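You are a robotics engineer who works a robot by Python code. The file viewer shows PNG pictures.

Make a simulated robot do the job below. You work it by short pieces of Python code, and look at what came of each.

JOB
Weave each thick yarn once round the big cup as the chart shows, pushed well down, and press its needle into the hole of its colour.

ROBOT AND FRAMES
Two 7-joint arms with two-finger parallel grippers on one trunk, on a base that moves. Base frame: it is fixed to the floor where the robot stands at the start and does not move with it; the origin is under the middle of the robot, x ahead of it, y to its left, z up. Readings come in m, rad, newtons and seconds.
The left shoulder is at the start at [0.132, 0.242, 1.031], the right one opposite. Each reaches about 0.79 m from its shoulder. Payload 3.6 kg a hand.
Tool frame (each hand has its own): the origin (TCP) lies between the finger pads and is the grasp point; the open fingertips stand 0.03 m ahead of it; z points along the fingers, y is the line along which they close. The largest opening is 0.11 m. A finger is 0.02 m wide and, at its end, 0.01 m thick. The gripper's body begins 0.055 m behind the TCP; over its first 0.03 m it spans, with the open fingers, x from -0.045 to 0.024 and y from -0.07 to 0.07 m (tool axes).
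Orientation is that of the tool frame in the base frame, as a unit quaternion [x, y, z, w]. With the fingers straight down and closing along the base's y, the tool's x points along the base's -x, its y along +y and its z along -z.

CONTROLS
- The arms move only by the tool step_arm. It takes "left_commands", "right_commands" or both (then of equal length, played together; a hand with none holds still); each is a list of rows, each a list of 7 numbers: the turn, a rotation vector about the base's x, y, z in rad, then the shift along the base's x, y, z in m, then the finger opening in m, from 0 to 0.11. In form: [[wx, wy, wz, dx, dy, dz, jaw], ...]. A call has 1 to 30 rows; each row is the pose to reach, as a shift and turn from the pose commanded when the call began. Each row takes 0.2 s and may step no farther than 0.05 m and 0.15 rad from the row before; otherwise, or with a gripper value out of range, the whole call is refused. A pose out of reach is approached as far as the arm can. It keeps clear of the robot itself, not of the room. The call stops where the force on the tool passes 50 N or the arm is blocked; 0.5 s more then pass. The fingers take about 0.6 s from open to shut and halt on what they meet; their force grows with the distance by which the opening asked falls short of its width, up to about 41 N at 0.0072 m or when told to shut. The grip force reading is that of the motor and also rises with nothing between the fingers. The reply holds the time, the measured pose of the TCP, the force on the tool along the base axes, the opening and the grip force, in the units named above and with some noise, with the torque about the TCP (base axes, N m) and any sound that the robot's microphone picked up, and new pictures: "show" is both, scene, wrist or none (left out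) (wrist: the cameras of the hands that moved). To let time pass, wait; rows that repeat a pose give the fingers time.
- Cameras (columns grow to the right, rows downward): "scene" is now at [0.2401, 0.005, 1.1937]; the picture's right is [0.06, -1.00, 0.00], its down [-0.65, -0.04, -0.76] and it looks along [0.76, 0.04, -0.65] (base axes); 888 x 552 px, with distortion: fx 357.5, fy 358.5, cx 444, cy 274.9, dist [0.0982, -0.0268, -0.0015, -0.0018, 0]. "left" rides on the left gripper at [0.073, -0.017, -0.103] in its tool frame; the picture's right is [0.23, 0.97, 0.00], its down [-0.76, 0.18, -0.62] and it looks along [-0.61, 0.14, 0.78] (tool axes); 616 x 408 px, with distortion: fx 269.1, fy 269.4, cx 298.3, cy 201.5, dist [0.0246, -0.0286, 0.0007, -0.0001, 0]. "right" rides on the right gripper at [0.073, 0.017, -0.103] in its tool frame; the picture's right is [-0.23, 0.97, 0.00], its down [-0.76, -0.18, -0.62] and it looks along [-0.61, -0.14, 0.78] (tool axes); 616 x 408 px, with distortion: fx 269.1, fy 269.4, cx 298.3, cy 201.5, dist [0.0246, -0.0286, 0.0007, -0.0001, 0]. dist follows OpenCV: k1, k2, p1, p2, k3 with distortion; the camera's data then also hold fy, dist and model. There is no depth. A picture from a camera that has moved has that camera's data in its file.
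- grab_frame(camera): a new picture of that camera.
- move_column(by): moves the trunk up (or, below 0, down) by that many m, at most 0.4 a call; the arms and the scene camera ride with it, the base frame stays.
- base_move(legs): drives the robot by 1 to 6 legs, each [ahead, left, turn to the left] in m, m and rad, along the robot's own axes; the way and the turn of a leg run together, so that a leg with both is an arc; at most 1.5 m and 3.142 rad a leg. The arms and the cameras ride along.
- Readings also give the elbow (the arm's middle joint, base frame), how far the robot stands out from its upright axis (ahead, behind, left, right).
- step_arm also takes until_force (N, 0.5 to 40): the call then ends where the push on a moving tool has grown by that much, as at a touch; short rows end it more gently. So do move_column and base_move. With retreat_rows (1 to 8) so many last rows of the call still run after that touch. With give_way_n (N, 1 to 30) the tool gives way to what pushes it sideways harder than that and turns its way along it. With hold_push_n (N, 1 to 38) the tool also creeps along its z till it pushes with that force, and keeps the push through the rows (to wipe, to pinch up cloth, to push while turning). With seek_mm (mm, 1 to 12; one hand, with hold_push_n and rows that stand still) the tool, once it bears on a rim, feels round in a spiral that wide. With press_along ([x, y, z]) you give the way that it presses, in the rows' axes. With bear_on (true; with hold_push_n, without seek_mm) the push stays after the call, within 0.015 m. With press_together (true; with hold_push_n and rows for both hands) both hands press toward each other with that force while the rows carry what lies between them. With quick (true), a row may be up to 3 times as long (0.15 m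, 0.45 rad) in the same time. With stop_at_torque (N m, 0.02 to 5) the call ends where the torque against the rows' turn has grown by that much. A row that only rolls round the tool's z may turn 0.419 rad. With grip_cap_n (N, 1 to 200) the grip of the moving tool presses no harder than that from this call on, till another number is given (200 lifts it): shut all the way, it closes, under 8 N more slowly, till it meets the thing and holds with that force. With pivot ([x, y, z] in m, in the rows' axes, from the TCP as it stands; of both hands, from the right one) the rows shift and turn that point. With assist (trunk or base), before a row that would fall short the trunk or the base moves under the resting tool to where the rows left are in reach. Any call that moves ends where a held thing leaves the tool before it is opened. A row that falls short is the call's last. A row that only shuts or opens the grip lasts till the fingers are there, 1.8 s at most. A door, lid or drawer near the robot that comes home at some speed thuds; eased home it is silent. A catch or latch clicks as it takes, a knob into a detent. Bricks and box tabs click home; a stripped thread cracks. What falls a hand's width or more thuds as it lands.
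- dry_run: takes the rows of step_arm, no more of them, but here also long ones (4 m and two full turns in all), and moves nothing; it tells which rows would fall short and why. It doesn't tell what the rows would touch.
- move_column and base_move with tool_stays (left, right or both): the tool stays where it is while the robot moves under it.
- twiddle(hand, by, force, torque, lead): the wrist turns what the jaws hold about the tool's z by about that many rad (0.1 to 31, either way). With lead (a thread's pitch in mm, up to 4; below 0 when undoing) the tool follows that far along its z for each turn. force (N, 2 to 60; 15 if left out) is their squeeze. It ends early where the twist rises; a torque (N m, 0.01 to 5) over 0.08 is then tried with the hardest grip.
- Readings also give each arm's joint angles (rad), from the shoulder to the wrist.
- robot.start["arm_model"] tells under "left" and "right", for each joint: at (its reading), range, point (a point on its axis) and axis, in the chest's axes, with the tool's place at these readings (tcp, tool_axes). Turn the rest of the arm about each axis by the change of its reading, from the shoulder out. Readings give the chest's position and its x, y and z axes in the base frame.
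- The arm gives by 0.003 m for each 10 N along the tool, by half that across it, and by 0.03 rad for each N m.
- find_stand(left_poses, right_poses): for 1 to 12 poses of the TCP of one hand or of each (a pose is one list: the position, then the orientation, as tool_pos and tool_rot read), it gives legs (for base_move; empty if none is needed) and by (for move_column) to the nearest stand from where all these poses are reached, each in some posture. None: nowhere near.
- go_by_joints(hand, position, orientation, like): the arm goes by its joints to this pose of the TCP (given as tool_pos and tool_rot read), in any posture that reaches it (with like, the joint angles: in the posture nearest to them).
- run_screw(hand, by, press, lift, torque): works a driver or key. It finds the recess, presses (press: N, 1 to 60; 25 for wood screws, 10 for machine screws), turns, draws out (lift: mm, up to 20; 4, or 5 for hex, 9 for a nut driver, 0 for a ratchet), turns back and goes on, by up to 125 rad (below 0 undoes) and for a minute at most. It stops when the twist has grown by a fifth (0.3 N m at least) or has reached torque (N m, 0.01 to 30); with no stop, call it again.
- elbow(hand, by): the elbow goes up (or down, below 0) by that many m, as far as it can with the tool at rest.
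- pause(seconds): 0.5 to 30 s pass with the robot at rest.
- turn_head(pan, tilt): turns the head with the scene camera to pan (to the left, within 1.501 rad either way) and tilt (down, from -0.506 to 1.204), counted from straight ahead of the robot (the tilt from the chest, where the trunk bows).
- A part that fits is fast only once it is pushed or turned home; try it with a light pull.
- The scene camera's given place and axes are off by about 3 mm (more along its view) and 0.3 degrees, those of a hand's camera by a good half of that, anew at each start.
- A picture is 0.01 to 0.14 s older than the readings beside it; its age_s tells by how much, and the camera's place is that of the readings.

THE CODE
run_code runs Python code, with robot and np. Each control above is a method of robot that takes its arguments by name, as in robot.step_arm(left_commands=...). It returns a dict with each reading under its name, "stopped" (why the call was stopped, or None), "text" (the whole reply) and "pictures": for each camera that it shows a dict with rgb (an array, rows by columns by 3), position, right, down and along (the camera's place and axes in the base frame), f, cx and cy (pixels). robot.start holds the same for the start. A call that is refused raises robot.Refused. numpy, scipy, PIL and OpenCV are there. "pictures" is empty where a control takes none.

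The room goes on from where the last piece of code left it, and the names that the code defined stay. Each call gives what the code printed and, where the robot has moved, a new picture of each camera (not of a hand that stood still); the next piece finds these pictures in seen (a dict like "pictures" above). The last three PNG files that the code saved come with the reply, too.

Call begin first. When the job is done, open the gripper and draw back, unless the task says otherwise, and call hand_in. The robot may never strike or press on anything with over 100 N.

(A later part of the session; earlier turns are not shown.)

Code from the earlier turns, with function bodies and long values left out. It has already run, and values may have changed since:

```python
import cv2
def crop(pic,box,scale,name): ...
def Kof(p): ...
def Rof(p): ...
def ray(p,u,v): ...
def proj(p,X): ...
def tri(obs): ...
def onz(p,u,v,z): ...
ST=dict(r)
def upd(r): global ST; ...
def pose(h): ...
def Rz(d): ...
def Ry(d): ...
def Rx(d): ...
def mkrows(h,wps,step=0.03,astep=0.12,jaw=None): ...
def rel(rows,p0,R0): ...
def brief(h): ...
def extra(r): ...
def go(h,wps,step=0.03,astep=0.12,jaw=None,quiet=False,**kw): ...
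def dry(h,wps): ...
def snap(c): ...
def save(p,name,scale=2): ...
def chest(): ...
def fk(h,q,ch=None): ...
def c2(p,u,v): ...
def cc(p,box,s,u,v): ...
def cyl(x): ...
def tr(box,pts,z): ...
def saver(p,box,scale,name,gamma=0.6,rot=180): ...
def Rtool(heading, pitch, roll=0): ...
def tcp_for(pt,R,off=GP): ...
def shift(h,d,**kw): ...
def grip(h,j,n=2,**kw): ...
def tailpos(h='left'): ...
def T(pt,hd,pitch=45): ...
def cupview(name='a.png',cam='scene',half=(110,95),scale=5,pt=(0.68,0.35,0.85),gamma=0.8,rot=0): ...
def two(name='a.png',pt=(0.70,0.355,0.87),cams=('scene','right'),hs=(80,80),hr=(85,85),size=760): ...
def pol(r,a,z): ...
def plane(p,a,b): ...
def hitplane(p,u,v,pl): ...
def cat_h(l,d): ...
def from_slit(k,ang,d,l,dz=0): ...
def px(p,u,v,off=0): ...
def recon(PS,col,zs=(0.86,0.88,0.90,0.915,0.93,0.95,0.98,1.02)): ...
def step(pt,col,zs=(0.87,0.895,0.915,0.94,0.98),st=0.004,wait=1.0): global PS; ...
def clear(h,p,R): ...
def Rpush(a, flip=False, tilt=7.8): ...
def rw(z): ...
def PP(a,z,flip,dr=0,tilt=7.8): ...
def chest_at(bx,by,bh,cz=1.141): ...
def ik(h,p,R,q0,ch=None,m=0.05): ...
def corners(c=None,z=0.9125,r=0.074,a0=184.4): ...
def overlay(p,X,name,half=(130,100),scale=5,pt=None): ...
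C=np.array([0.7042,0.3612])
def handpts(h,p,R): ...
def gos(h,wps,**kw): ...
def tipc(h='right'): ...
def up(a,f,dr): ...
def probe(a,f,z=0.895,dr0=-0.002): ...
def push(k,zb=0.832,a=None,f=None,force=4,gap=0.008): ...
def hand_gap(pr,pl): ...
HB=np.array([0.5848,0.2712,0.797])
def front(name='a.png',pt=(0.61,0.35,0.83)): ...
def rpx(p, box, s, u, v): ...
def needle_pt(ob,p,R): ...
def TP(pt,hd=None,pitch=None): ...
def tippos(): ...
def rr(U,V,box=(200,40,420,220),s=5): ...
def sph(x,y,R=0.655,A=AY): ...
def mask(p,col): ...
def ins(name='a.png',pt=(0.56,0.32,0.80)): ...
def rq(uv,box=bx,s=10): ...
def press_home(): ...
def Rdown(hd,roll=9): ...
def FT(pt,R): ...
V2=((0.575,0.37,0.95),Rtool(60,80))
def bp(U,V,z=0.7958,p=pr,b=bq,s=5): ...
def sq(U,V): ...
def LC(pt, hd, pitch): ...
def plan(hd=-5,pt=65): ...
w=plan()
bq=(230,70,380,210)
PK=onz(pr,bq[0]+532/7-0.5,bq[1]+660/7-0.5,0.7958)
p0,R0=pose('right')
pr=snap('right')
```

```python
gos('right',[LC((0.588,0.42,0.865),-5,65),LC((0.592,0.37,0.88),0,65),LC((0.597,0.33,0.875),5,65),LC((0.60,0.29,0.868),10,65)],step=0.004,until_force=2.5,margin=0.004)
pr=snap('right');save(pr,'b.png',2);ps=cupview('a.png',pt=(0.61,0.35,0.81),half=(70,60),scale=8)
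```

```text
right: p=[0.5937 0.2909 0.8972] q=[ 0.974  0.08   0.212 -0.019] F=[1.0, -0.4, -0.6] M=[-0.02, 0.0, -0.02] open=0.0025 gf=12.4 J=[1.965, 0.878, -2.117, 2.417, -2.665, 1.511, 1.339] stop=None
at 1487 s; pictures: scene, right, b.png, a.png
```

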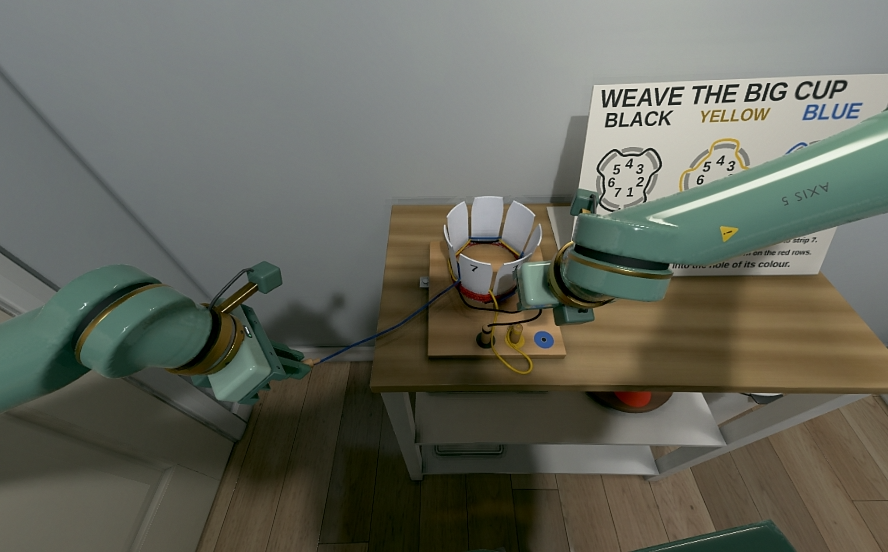

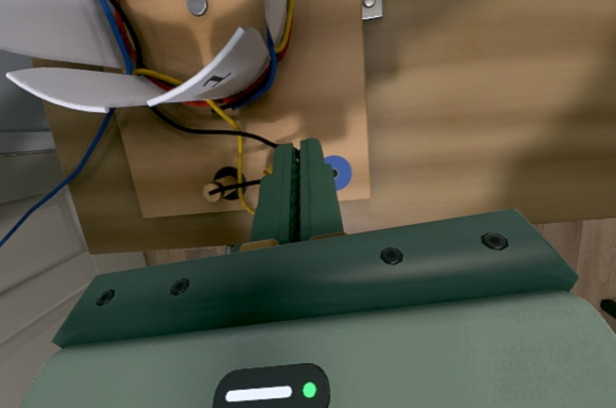

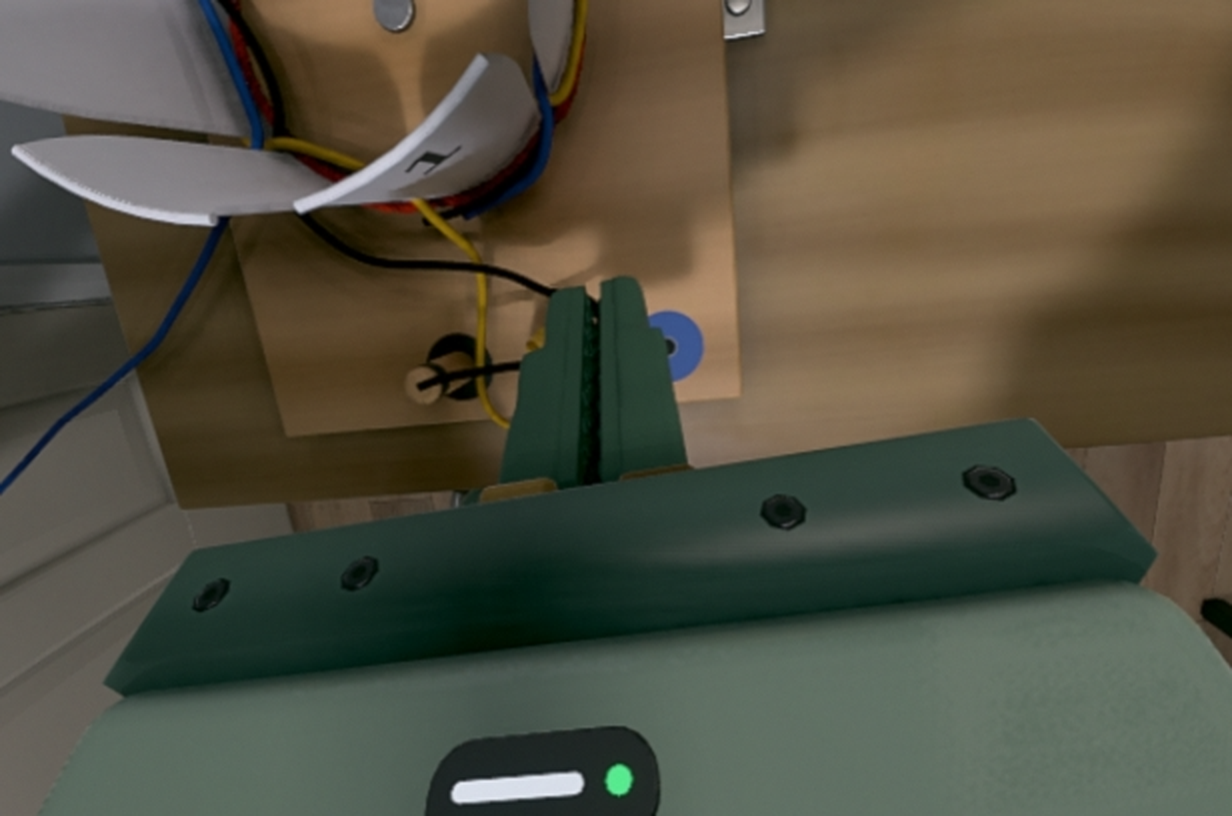

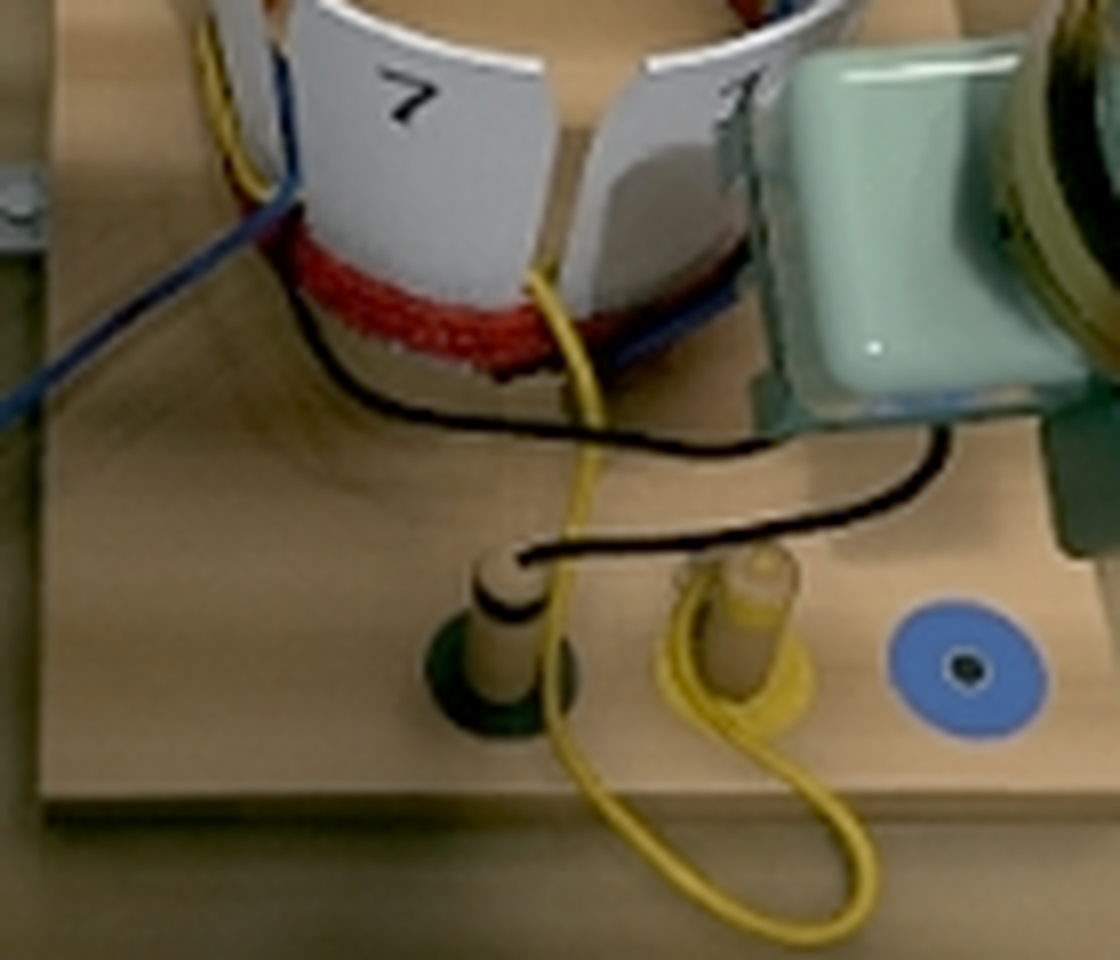

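```python
for p1,p2 in [(75,88),(80,95),(85,100)]:
    w=[LC((0.595,0.325,0.872),10,70),LC((0.578,0.338,0.868),10,p1),LC((0.535,0.33,0.855),10,p2),LC((0.515,0.305,0.825),10,p2),LC((0.52,0.298,0.795),10,p2)]
    print(p1,p2,dry('right',w)[:200],[float(round(clear('right',*x)['cup'],3)) for x in w])
```

```text
75 88 every row is in reach [0.011, 0.023, 0.049, 0.039, 0.023]
80 95 every row is in reach [0.011, 0.023, 0.036, 0.021, 0.006]
85 100 every row is in reach [0.011, 0.023, 0.028, 0.008, -0.004]
at 1491 s; pictures: scene
```

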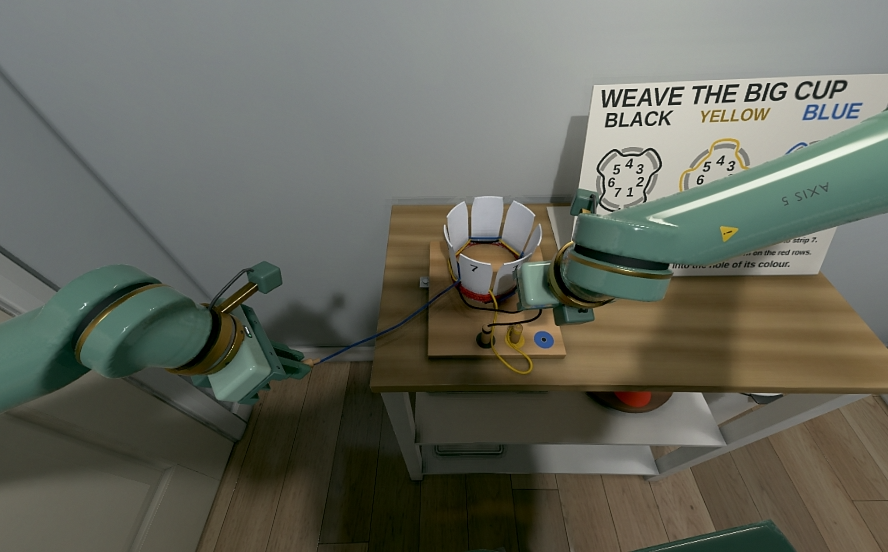

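```python
gos('right',[LC((0.595,0.32,0.872),10,70),LC((0.578,0.333,0.868),10,75),LC((0.535,0.325,0.855),10,88),LC((0.52,0.305,0.83),10,88)],step=0.004,until_force=2.5,margin=0.004)
pr=snap('right');save(pr,'b.png',2);ps=cupview('a.png',pt=(0.60,0.35,0.81),half=(70,60),scale=8)
```

```text
right: p=[0.5258 0.3056 0.8581] q=[ 0.996  0.088  0.02  -0.004] F=[0.7, 0.5, -0.2] M=[0.0, -0.01, -0.02] open=0.0026 gf=12.0 J=[1.845, 0.787, -2.044, 2.349, -2.293, 1.47, 1.258] stop=None
at 1504 s; pictures: scene, right, b.png, a.png
```

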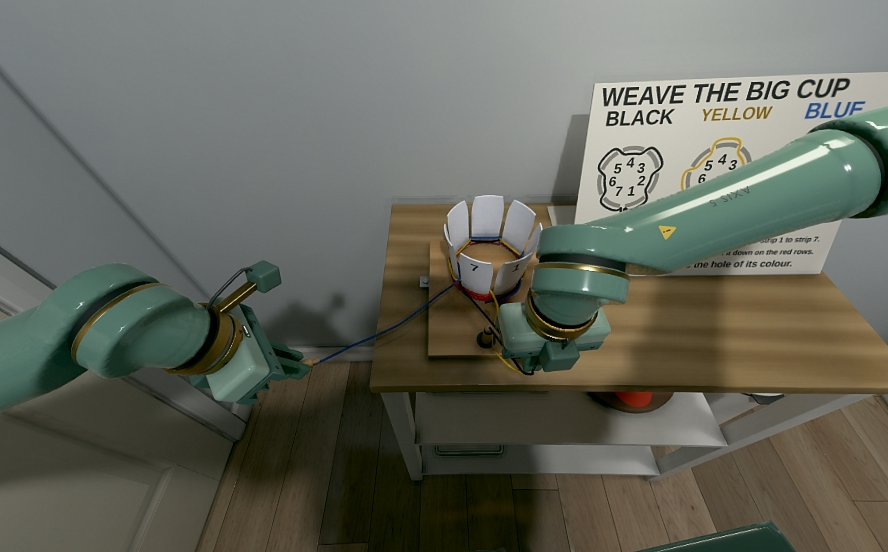

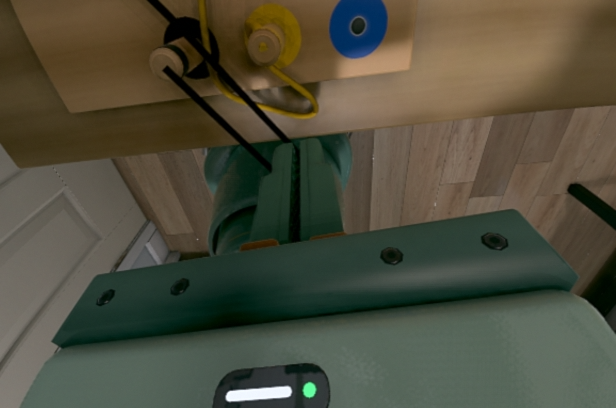

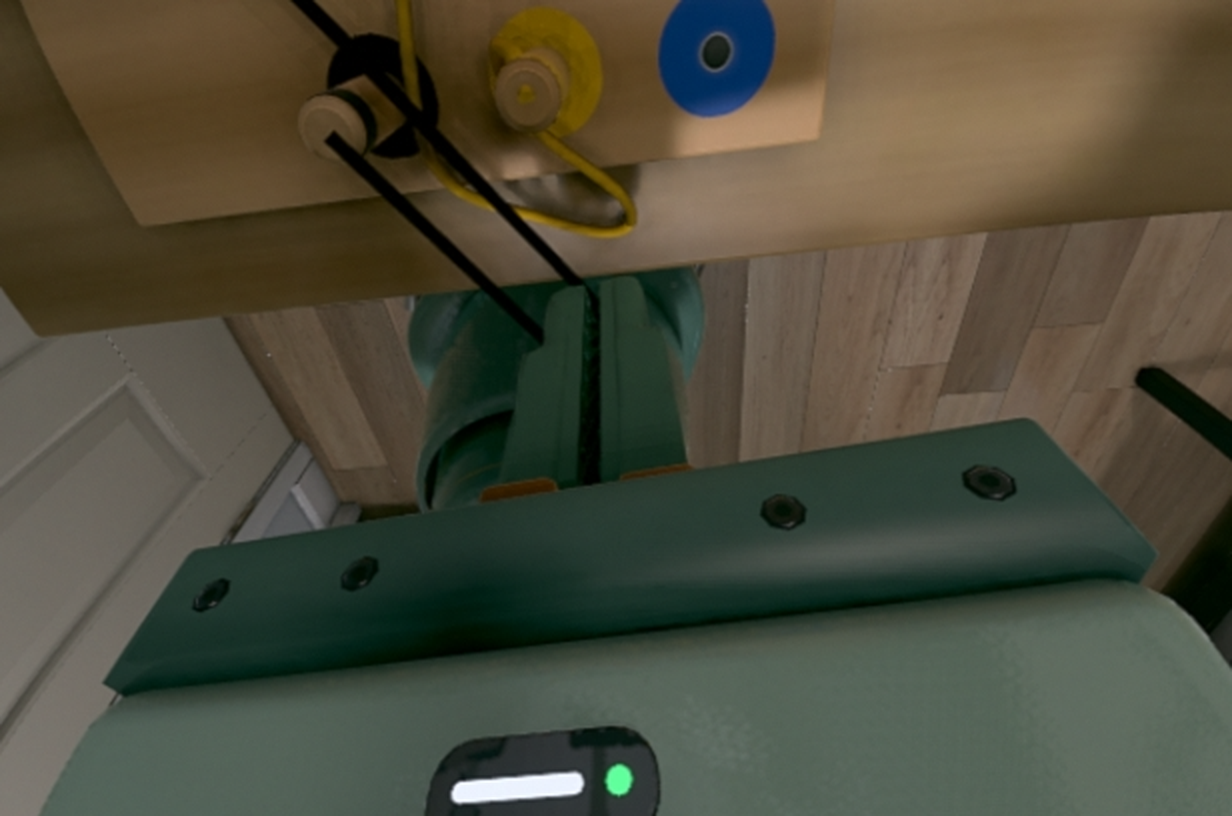

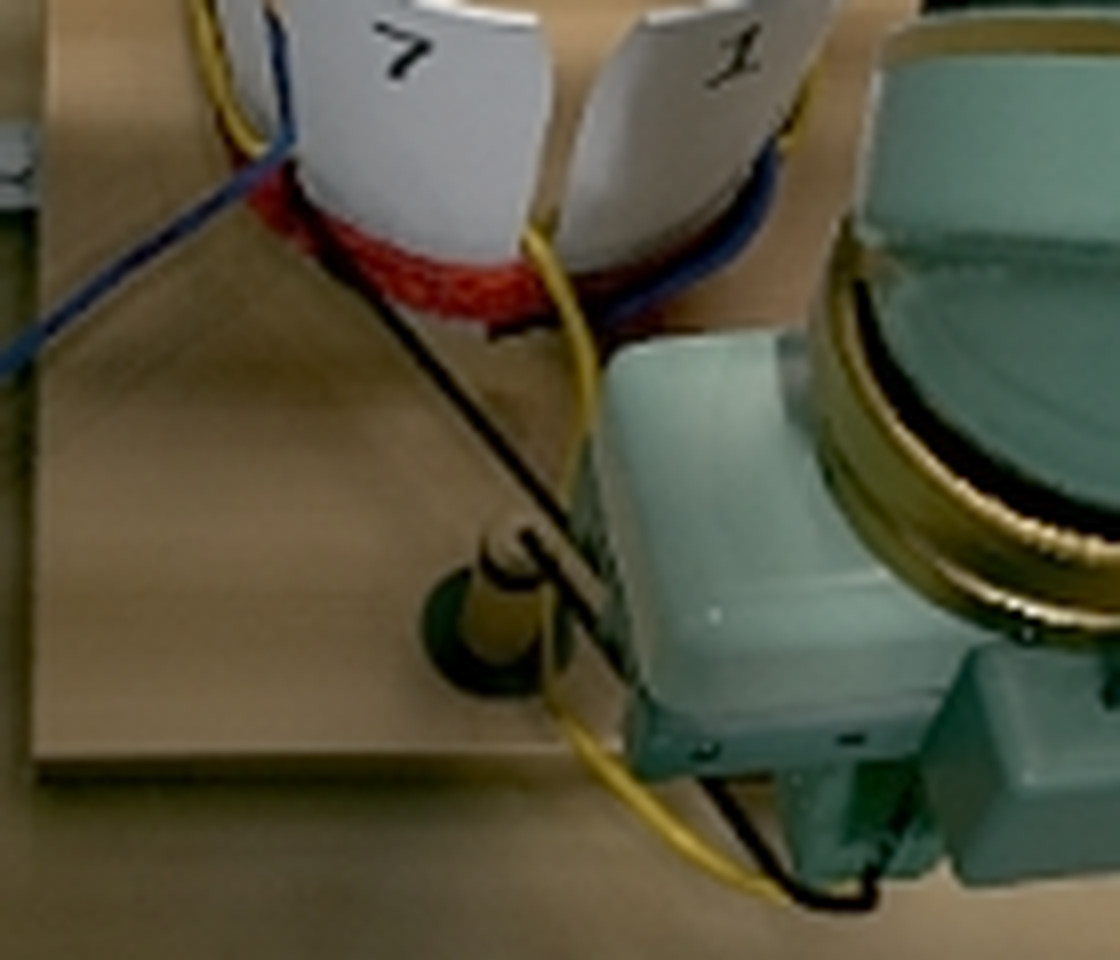

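```python
gos('right',[LC((0.528,0.303,0.812),10,86),LC((0.531,0.302,0.80),10,84)],step=0.003,until_force=2.5,margin=0.004)
grip('right',0.014,4)
upd(robot.pause(seconds=0.5))
p0,R0=pose('right')
go('right',[(p0+[0,0,0.03],R0)],step=0.004,quiet=True)
gos('right',[((0.55,0.33,0.93),Rtool(30,85)),V2],step=0.01,quiet=True)
grip('right',0.11,4,grip_cap_n=200)
pr=snap('right');bq=(206,-8,426,212);saver(pr,bq,5,'b.png',gamma=0.6,rot=0)
```

```text
right: p=[0.5372 0.3024 0.8271] q=[ 0.995  0.091  0.049 -0.002] F=[0.7, 0.8, 1.4] M=[0.02, 0.04, 0.03] open=0.0026 gf=12.0 J=[1.778, 0.773, -2.087, 2.311, -2.431, 1.436, 1.304] stop=None
[] right: p=[0.5372 0.3024 0.8269] q=[ 0.995  0.088  0.05  -0.002] F=[-0.6, 0.5, 0.9] M=[-0.01, 0.01, 0.02] open=0.0135 gf=0.0 J=[1.778, 0.771, -2.089, 2.313, -2.436, 1.438, 1.307] stop=None
[] right: p=[0.5749 0.3702 0.9491] q=[ 0.863  0.497  0.077 -0.045] F=[0.2, -0.1, 0.0] M=[-0.04, 0.01, 0.01] open=0.1094 gf=0.1 J=[2.039, 0.693, -1.941, 2.199, -2.004, 1.367, 0.323] stop=None
at 1519 s; pictures: scene, right, b.png
```

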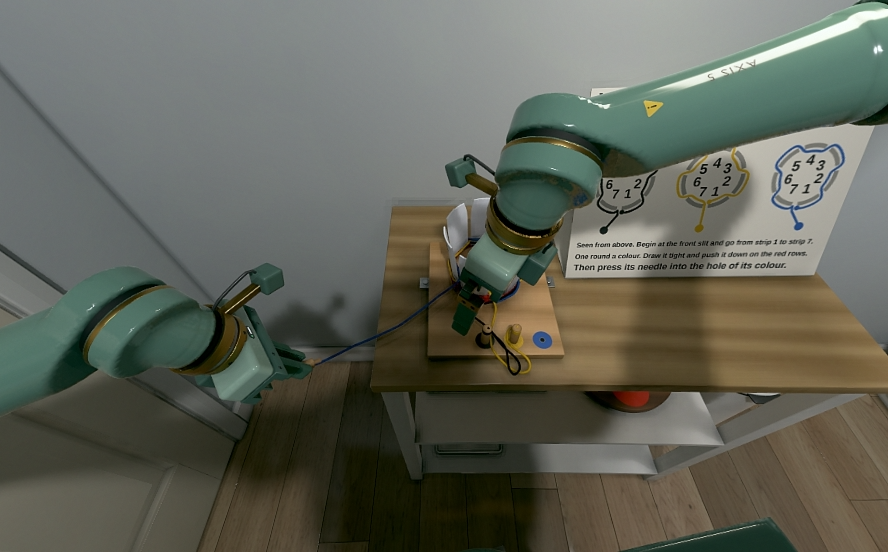

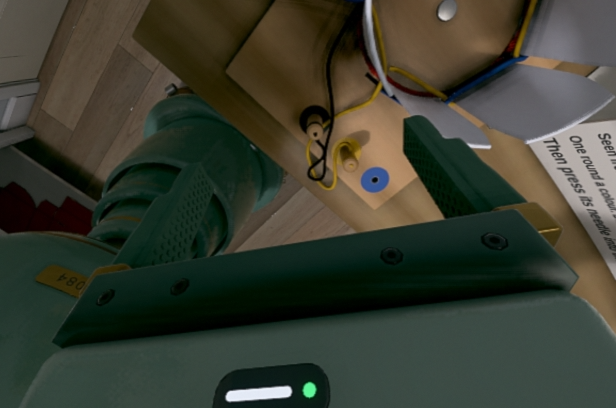

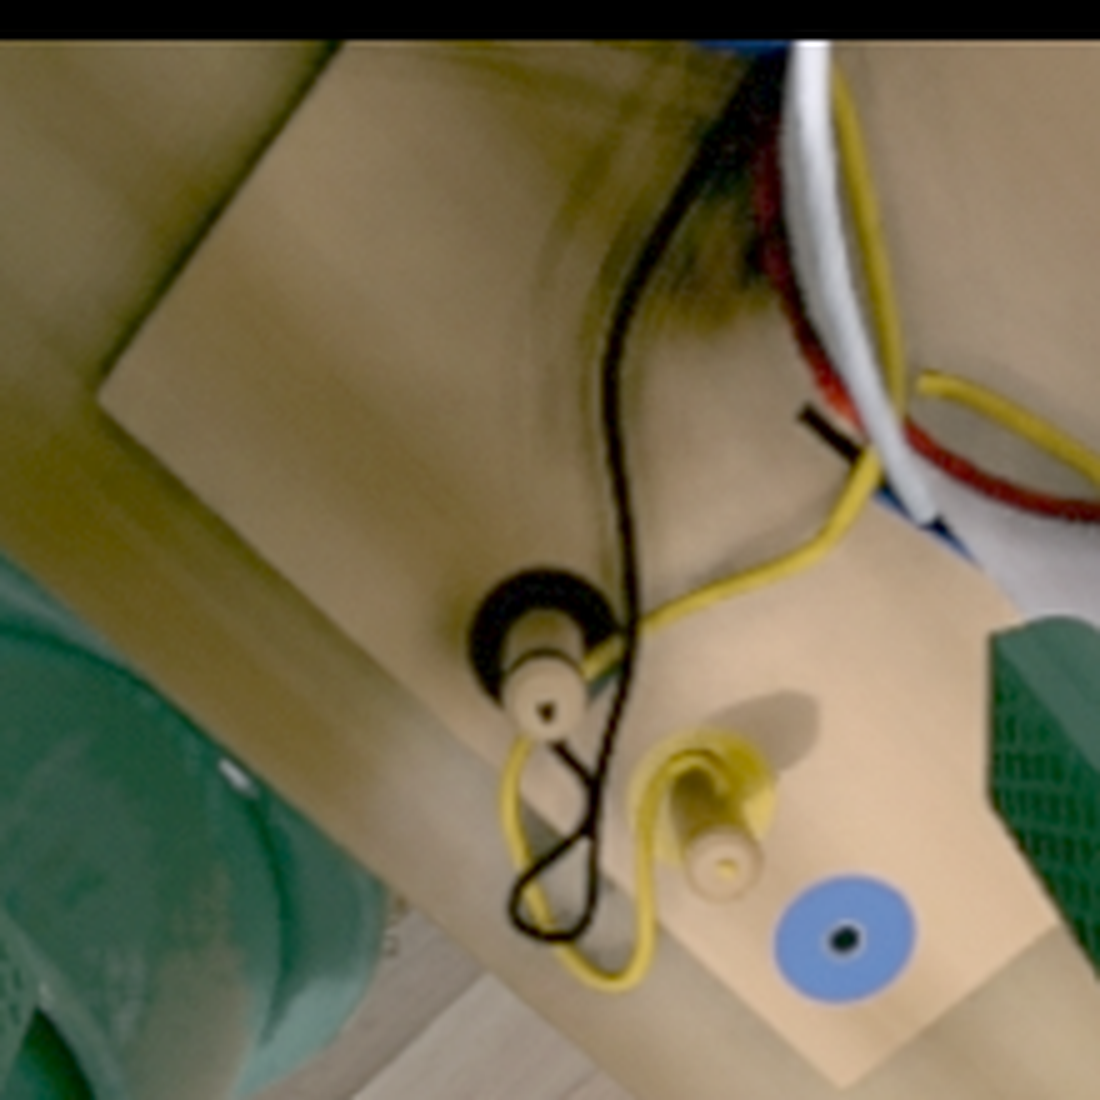

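```python
pr1=pr
gos('right',[((0.58,0.30,1.02),Rtool(62,65)),((0.62,0.20,1.09),Rtool(70,45))],step=0.02,quiet=True)
sp=cupview('a.png',pt=(0.62,0.36,0.81),half=(70,60),scale=8)
def radial(PS,col,angs,rs=np.arange(0.045,0.13,0.0005),zs=np.arange(0.795,0.87,0.0005),show=True):
    ms=[mask(p,col) for p in PS];out=[]
    for a in angs:
        r_,z_=np.meshgrid(rs,zs);X=np.c_[C[0]+r_.ravel()*np.cos(np.radians(a)),C[1]+r_.ravel()*np.sin(np.radians(a)),z_.ravel()];sc=np.ones(len(X))
        for p,m in zip(PS,ms):
            uv=proj(p,X).astype(np.float32).reshape(r_.shape+(2,));sc*=cv2.remap(m,uv[...,0],uv[...,1],cv2.INTER_LINEAR).ravel()
        i=sc.argmax();out.append((a,round(float(r_.ravel()[i]),4),round(float(z_.ravel()[i]),4),round(float(sc[i]),2)))
    if show: print(out)
radial([pr1,sp],'K',[145,152,159,166,175,184]);print(rw(0.81),rw(0.833))
```

```text
[(145, 0.045, 0.795, 0.05), (152, 0.0595, 0.8695, 0.17), (159, 0.0875, 0.806, 0.26), (166, 0.092, 0.8035, 0.42), (175, 0.098, 0.8, 0.54), (184, 0.0635, 0.8055, 0.62)]
0.059994800000000015 0.0631366
at 1522 s; pictures: scene, right, a.png
```

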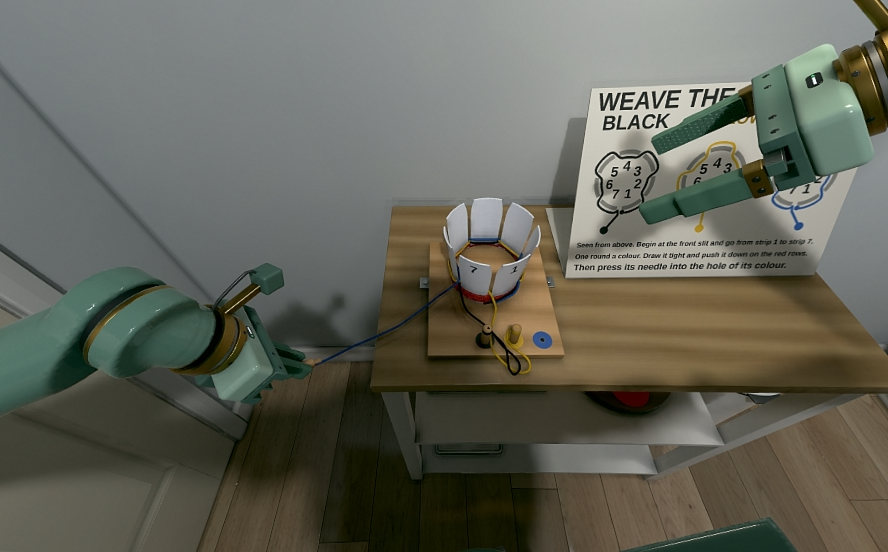

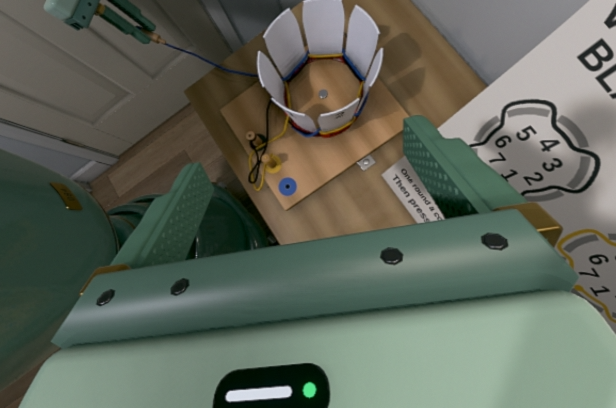

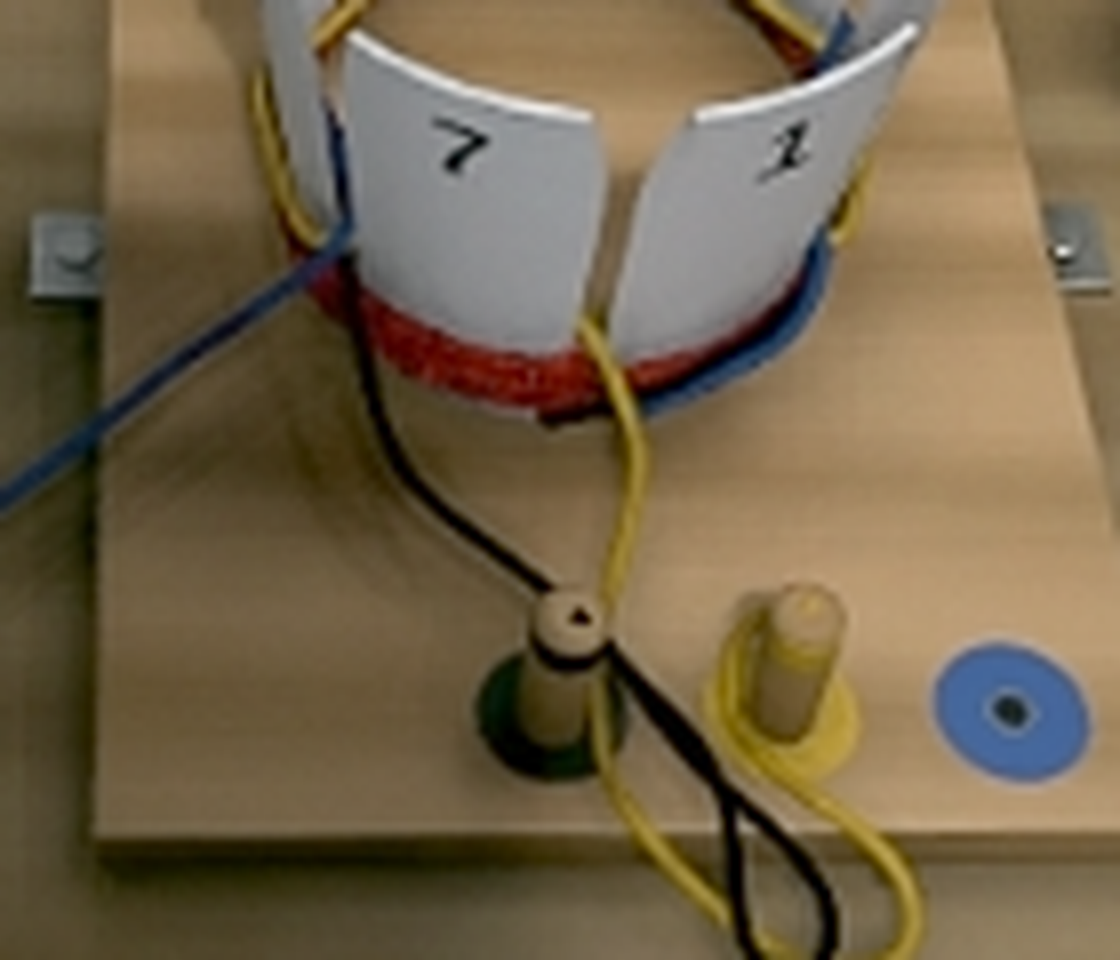

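```python
gos('left',[T((0.47,0.60,0.85),-50,70),T((0.47,0.565,0.865),-50,72)],step=0.006,quiet=True)
r=robot.base_move(legs=[[-0.041,-0.148,0],[0,0,-0.256]],tool_stays='left');upd(r);print(extra(r),ST['robot x, y, heading'],tailpos())
if not r['stopped']:
    r=robot.base_move(legs=[[-0.165,-0.07,0]],tool_stays='left');upd(r);print(extra(r),ST['robot x, y, heading'],tailpos(),brief('left'))
r=robot.turn_head(pan=0.3,tilt=0.85);upd(r)
S6=np.array([0.663,0.405,0.84])
def arc(a,z,L=0.298): 
    h=np.sqrt(L*L-(z-S6[2])**2);return (S6[0]+h*np.cos(np.radians(a)),S6[1]+h*np.sin(np.radians(a)),z)
w=[T(arc(150,0.88),-55,72),T(arc(165,0.90),-65,72),T(arc(180,0.92),-70,72),T(arc(195,0.935),-70,72),T(arc(210,0.94),-60,70),T(arc(225,0.94),-50,68),T(arc(240,0.93,0.295),-40,65),T(arc(256,0.90,0.29),-30,62)]
print(dry('left',w),[round(float(hand_gap(pose('right'),x)),3) for x in w])
```

```text
[] [0.1352, 0.2309, 0.002] [0.4694 0.5661 0.8651]
[] [-0.0311, 0.1597, -0.002] [0.469  0.5662 0.8663] left: p=[0.4785 0.5549 0.8839] q=[ 0.896 -0.417  0.14   0.065] F=[-0.3, 0.0, -1.0] M=[-0.01, 0.01, 0.01] open=0.0127 gf=40.8 J=[1.176, 1.23, -1.121, 1.677, -2.032, 1.443, -0.908] stop=None
every row is in reach [0.596, 0.514, 0.434, 0.361, 0.308, 0.256, 0.223, 0.233]
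at 1537 s; pictures: scene, right, left
```

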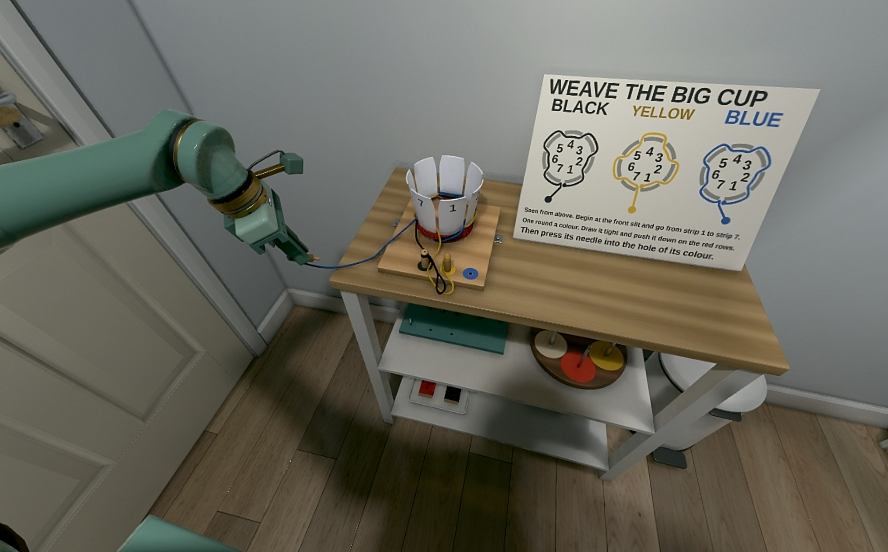

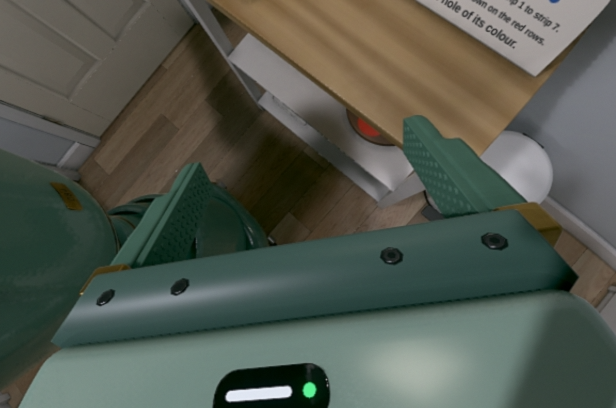

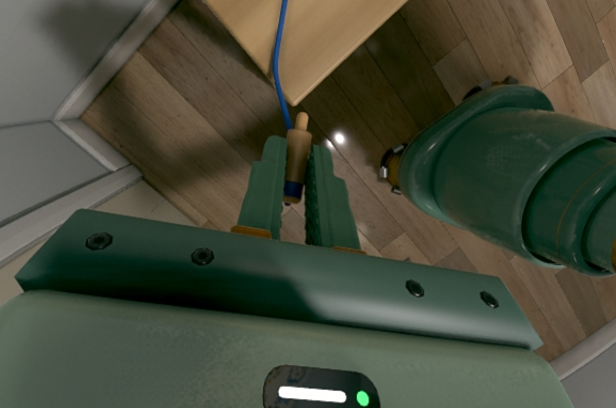

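```python
gos('left',w[:4],step=0.005,until_force=2.5)
ps=cupview('b.png',pt=(0.60,0.35,0.83),half=(70,60),scale=7)
if not ST['stopped']:
    gos('left',w[4:],step=0.005,until_force=2.5)
print(tailpos())
pl=snap('left');save(pl,'a.png',2)
```

```text
left: p=[0.3966 0.3192 0.9518] q=[ 0.809 -0.567  0.127  0.09 ] F=[0.0, 0.3, -0.3] M=[0.03, 0.0, -0.02] open=0.0127 gf=40.8 J=[1.34, 0.895, -1.155, 2.197, -2.281, 1.778, -0.545] stop=None
left: p=[0.6023 0.1242 0.9187] q=[ 0.938 -0.248  0.235  0.064] F=[-0.6, 0.1, -0.3] M=[0.0, 0.03, -0.01] open=0.0127 gf=41.2 J=[1.487, 0.093, -1.353, 1.176, -2.553, 1.442, 0.147] stop=None
[0.5924 0.1297 0.8987]
at 1565 s; pictures: scene, left, b.png, a.png
```

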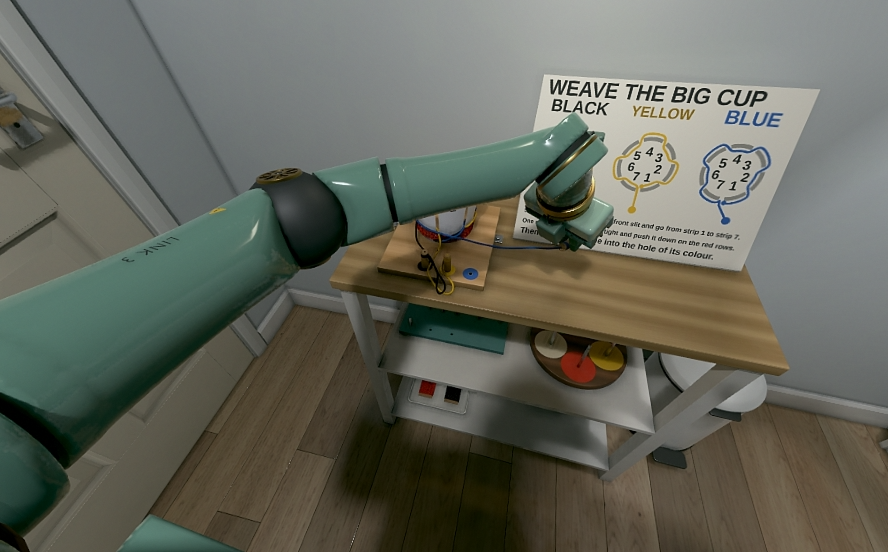

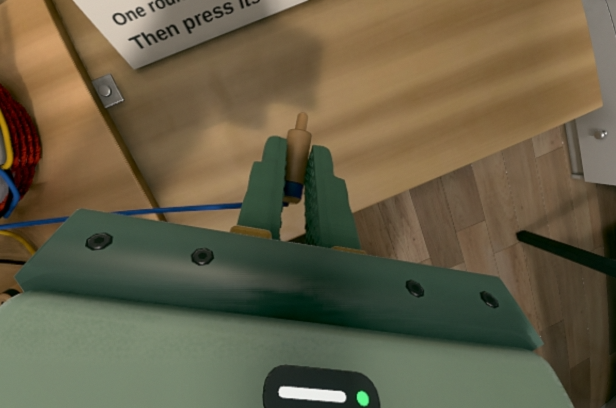

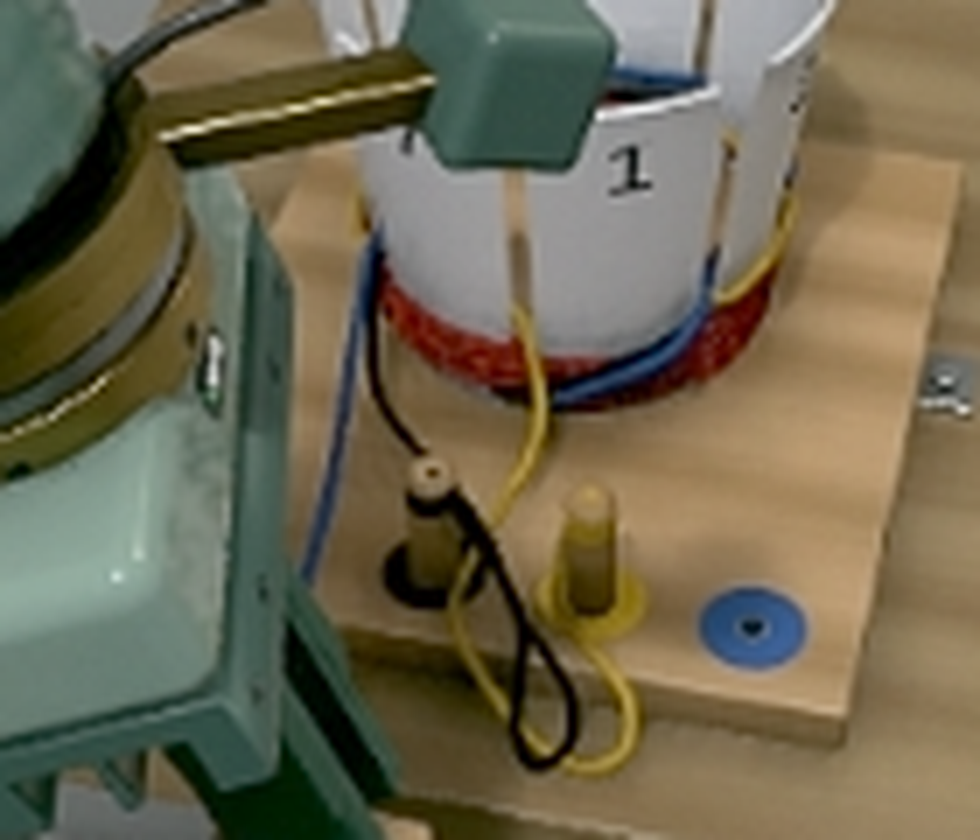

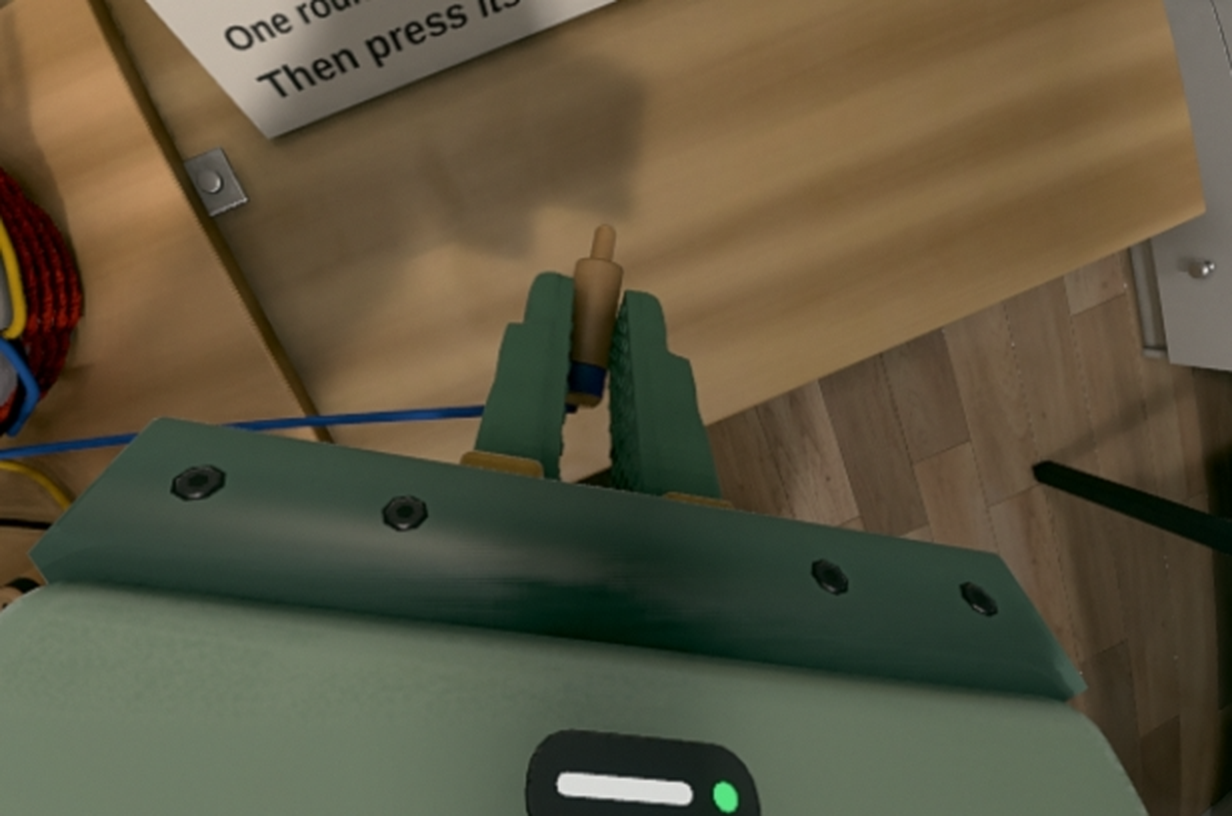

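```python
HD,PT=-35,58
gos('left',[T((0.63,0.14,0.86),HD,PT),T((0.635,0.135,0.812),HD,PT)],step=0.004,quiet=True,margin=0.008)
gos('left',[T((0.637,0.085,0.81),HD,PT)],step=0.003,until_force=3,margin=0.006)
upd(robot.pause(seconds=1));print(tailpos(),ST['left_mean force'])
print(dry('right',[((0.40,0.0,1.0),Rtool(70,30)),((0.42,0.10,0.95),Rtool(60,15))]),hand_gap(((0.42,0.10,0.95),Rtool(60,15)),pose('left')))
ps=cupview('b.png',pt=(0.63,0.33,0.83),half=(70,60),scale=7)
pl=snap('left');save(pl,'a.png',2)
```

```text
["stopped in row 14 (left hand): the force on the tool changed by as much as was asked; the commanded pose now lies on the row's line, as far along as the tool got"]
left: p=[0.646  0.0971 0.8307] q=[ 0.916 -0.29   0.265  0.079] F=[0.5, 3.3, 0.5] M=[0.07, 0.04, -0.01] open=0.0127 gf=41.9 J=[1.36, -0.148, -1.293, 0.63, -2.449, 1.045, -0.101] stop=stopped in row 14 (left hand): the force on the tool changed by as much as was asked; the commanded pose now lies on the row's line, as far along as the tool got
[0.6379 0.1031 0.8099] [0.01, 2.82, 0.24]
every row is in reach 0.06853069837020034
at 1575 s; pictures: scene, left, b.png, a.png
```

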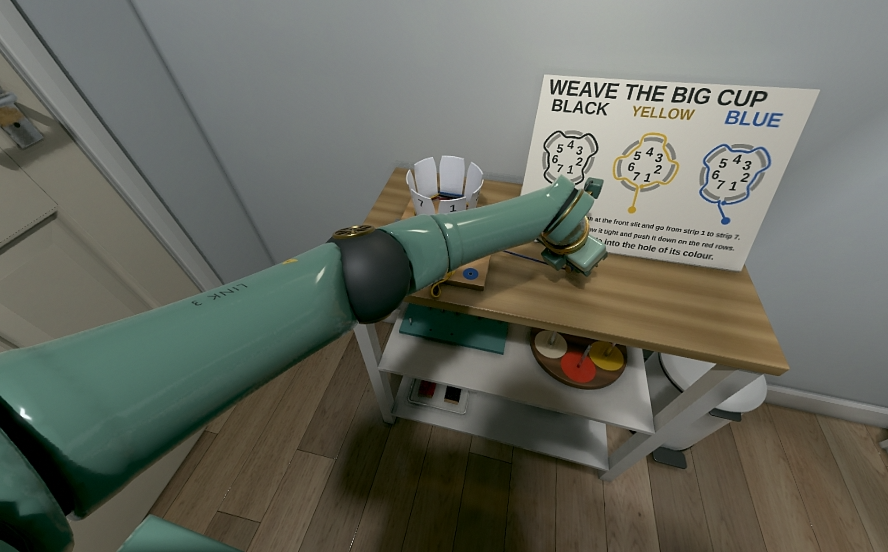

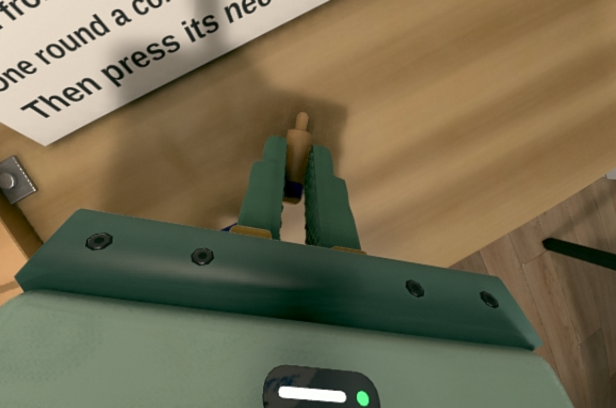

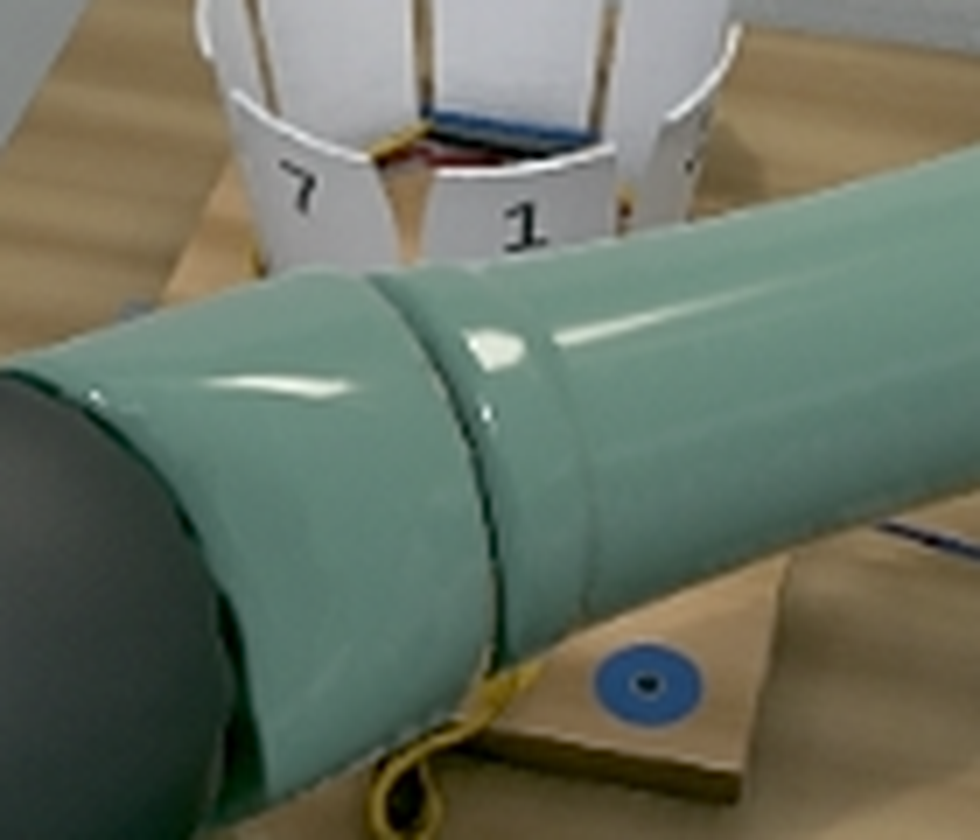

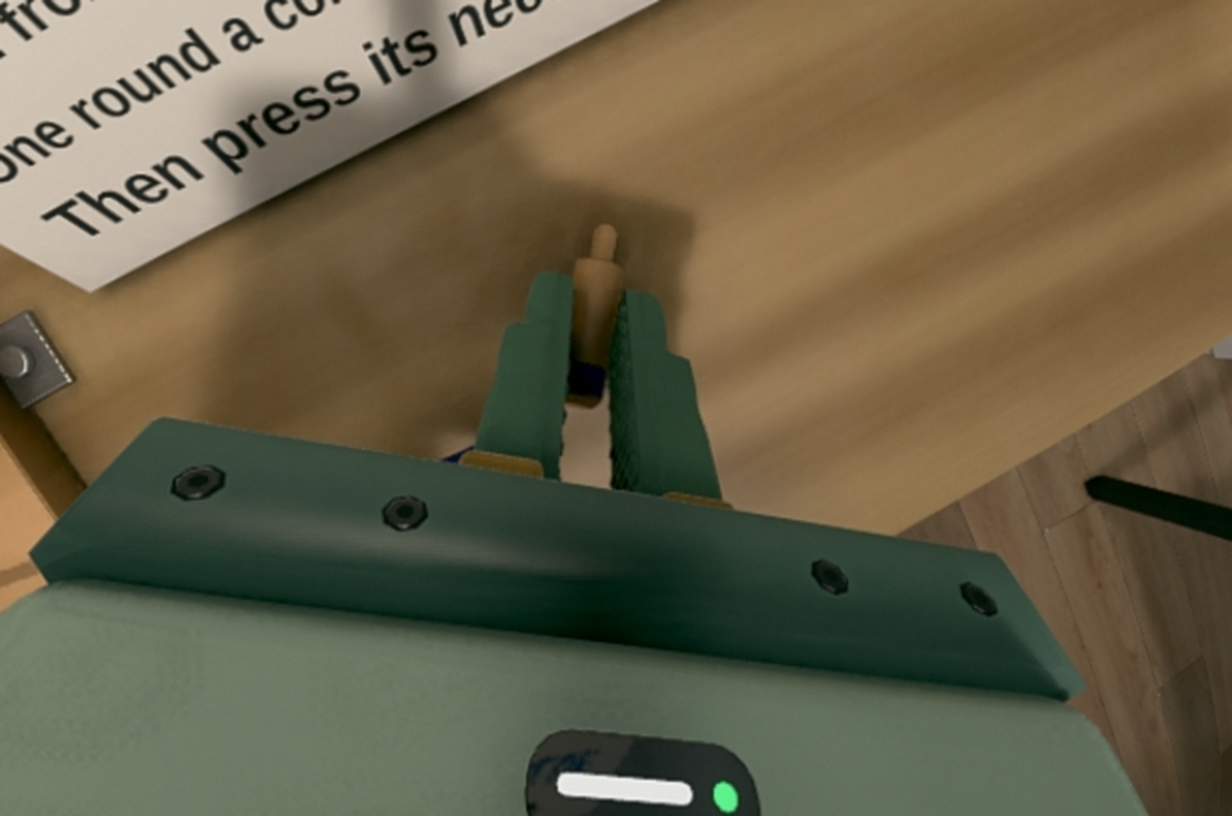

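```python
gos('right',[((0.36,-0.30,1.10),Rtool(55,45))],step=0.03,quiet=True)
HBt=np.array([HB[0]+0.0023,HB[1]+0.001])
w=[T((0.63,0.13,0.812),-35,58),T((0.585,0.15,0.825),-55,70),T((0.555,0.17,0.85),-90,95),T((0.55,0.19,0.865),-125,135),TP((HBt[0],HBt[1],0.81),-125,135),TP((HBt[0],HBt[1],0.782),-125,135)]
print(dry('left',w),[round(float(hand_gap(pose('right'),x)),3) for x in w])
gos('left',w[:4],step=0.004,astep=0.06,margin=0.006)
HD,PT=-125,135
pl=snap('left');saver(pl,(80,0,480,260),3,'a.png',gamma=0.7)
```

```text
every row is in reach [0.432, 0.427, 0.378, 0.296, 0.384, 0.391]
left: p=[0.5359 0.17   0.8596] q=[-0.427  0.818  0.18   0.34 ] F=[-1.1, -0.4, 0.8] M=[-0.02, -0.09, -0.04] open=0.0127 gf=41.1 J=[1.752, -0.305, -2.215, 1.009, -2.423, 1.895, -1.4] stop=None
at 1588 s; pictures: scene, right, left, a.png
```

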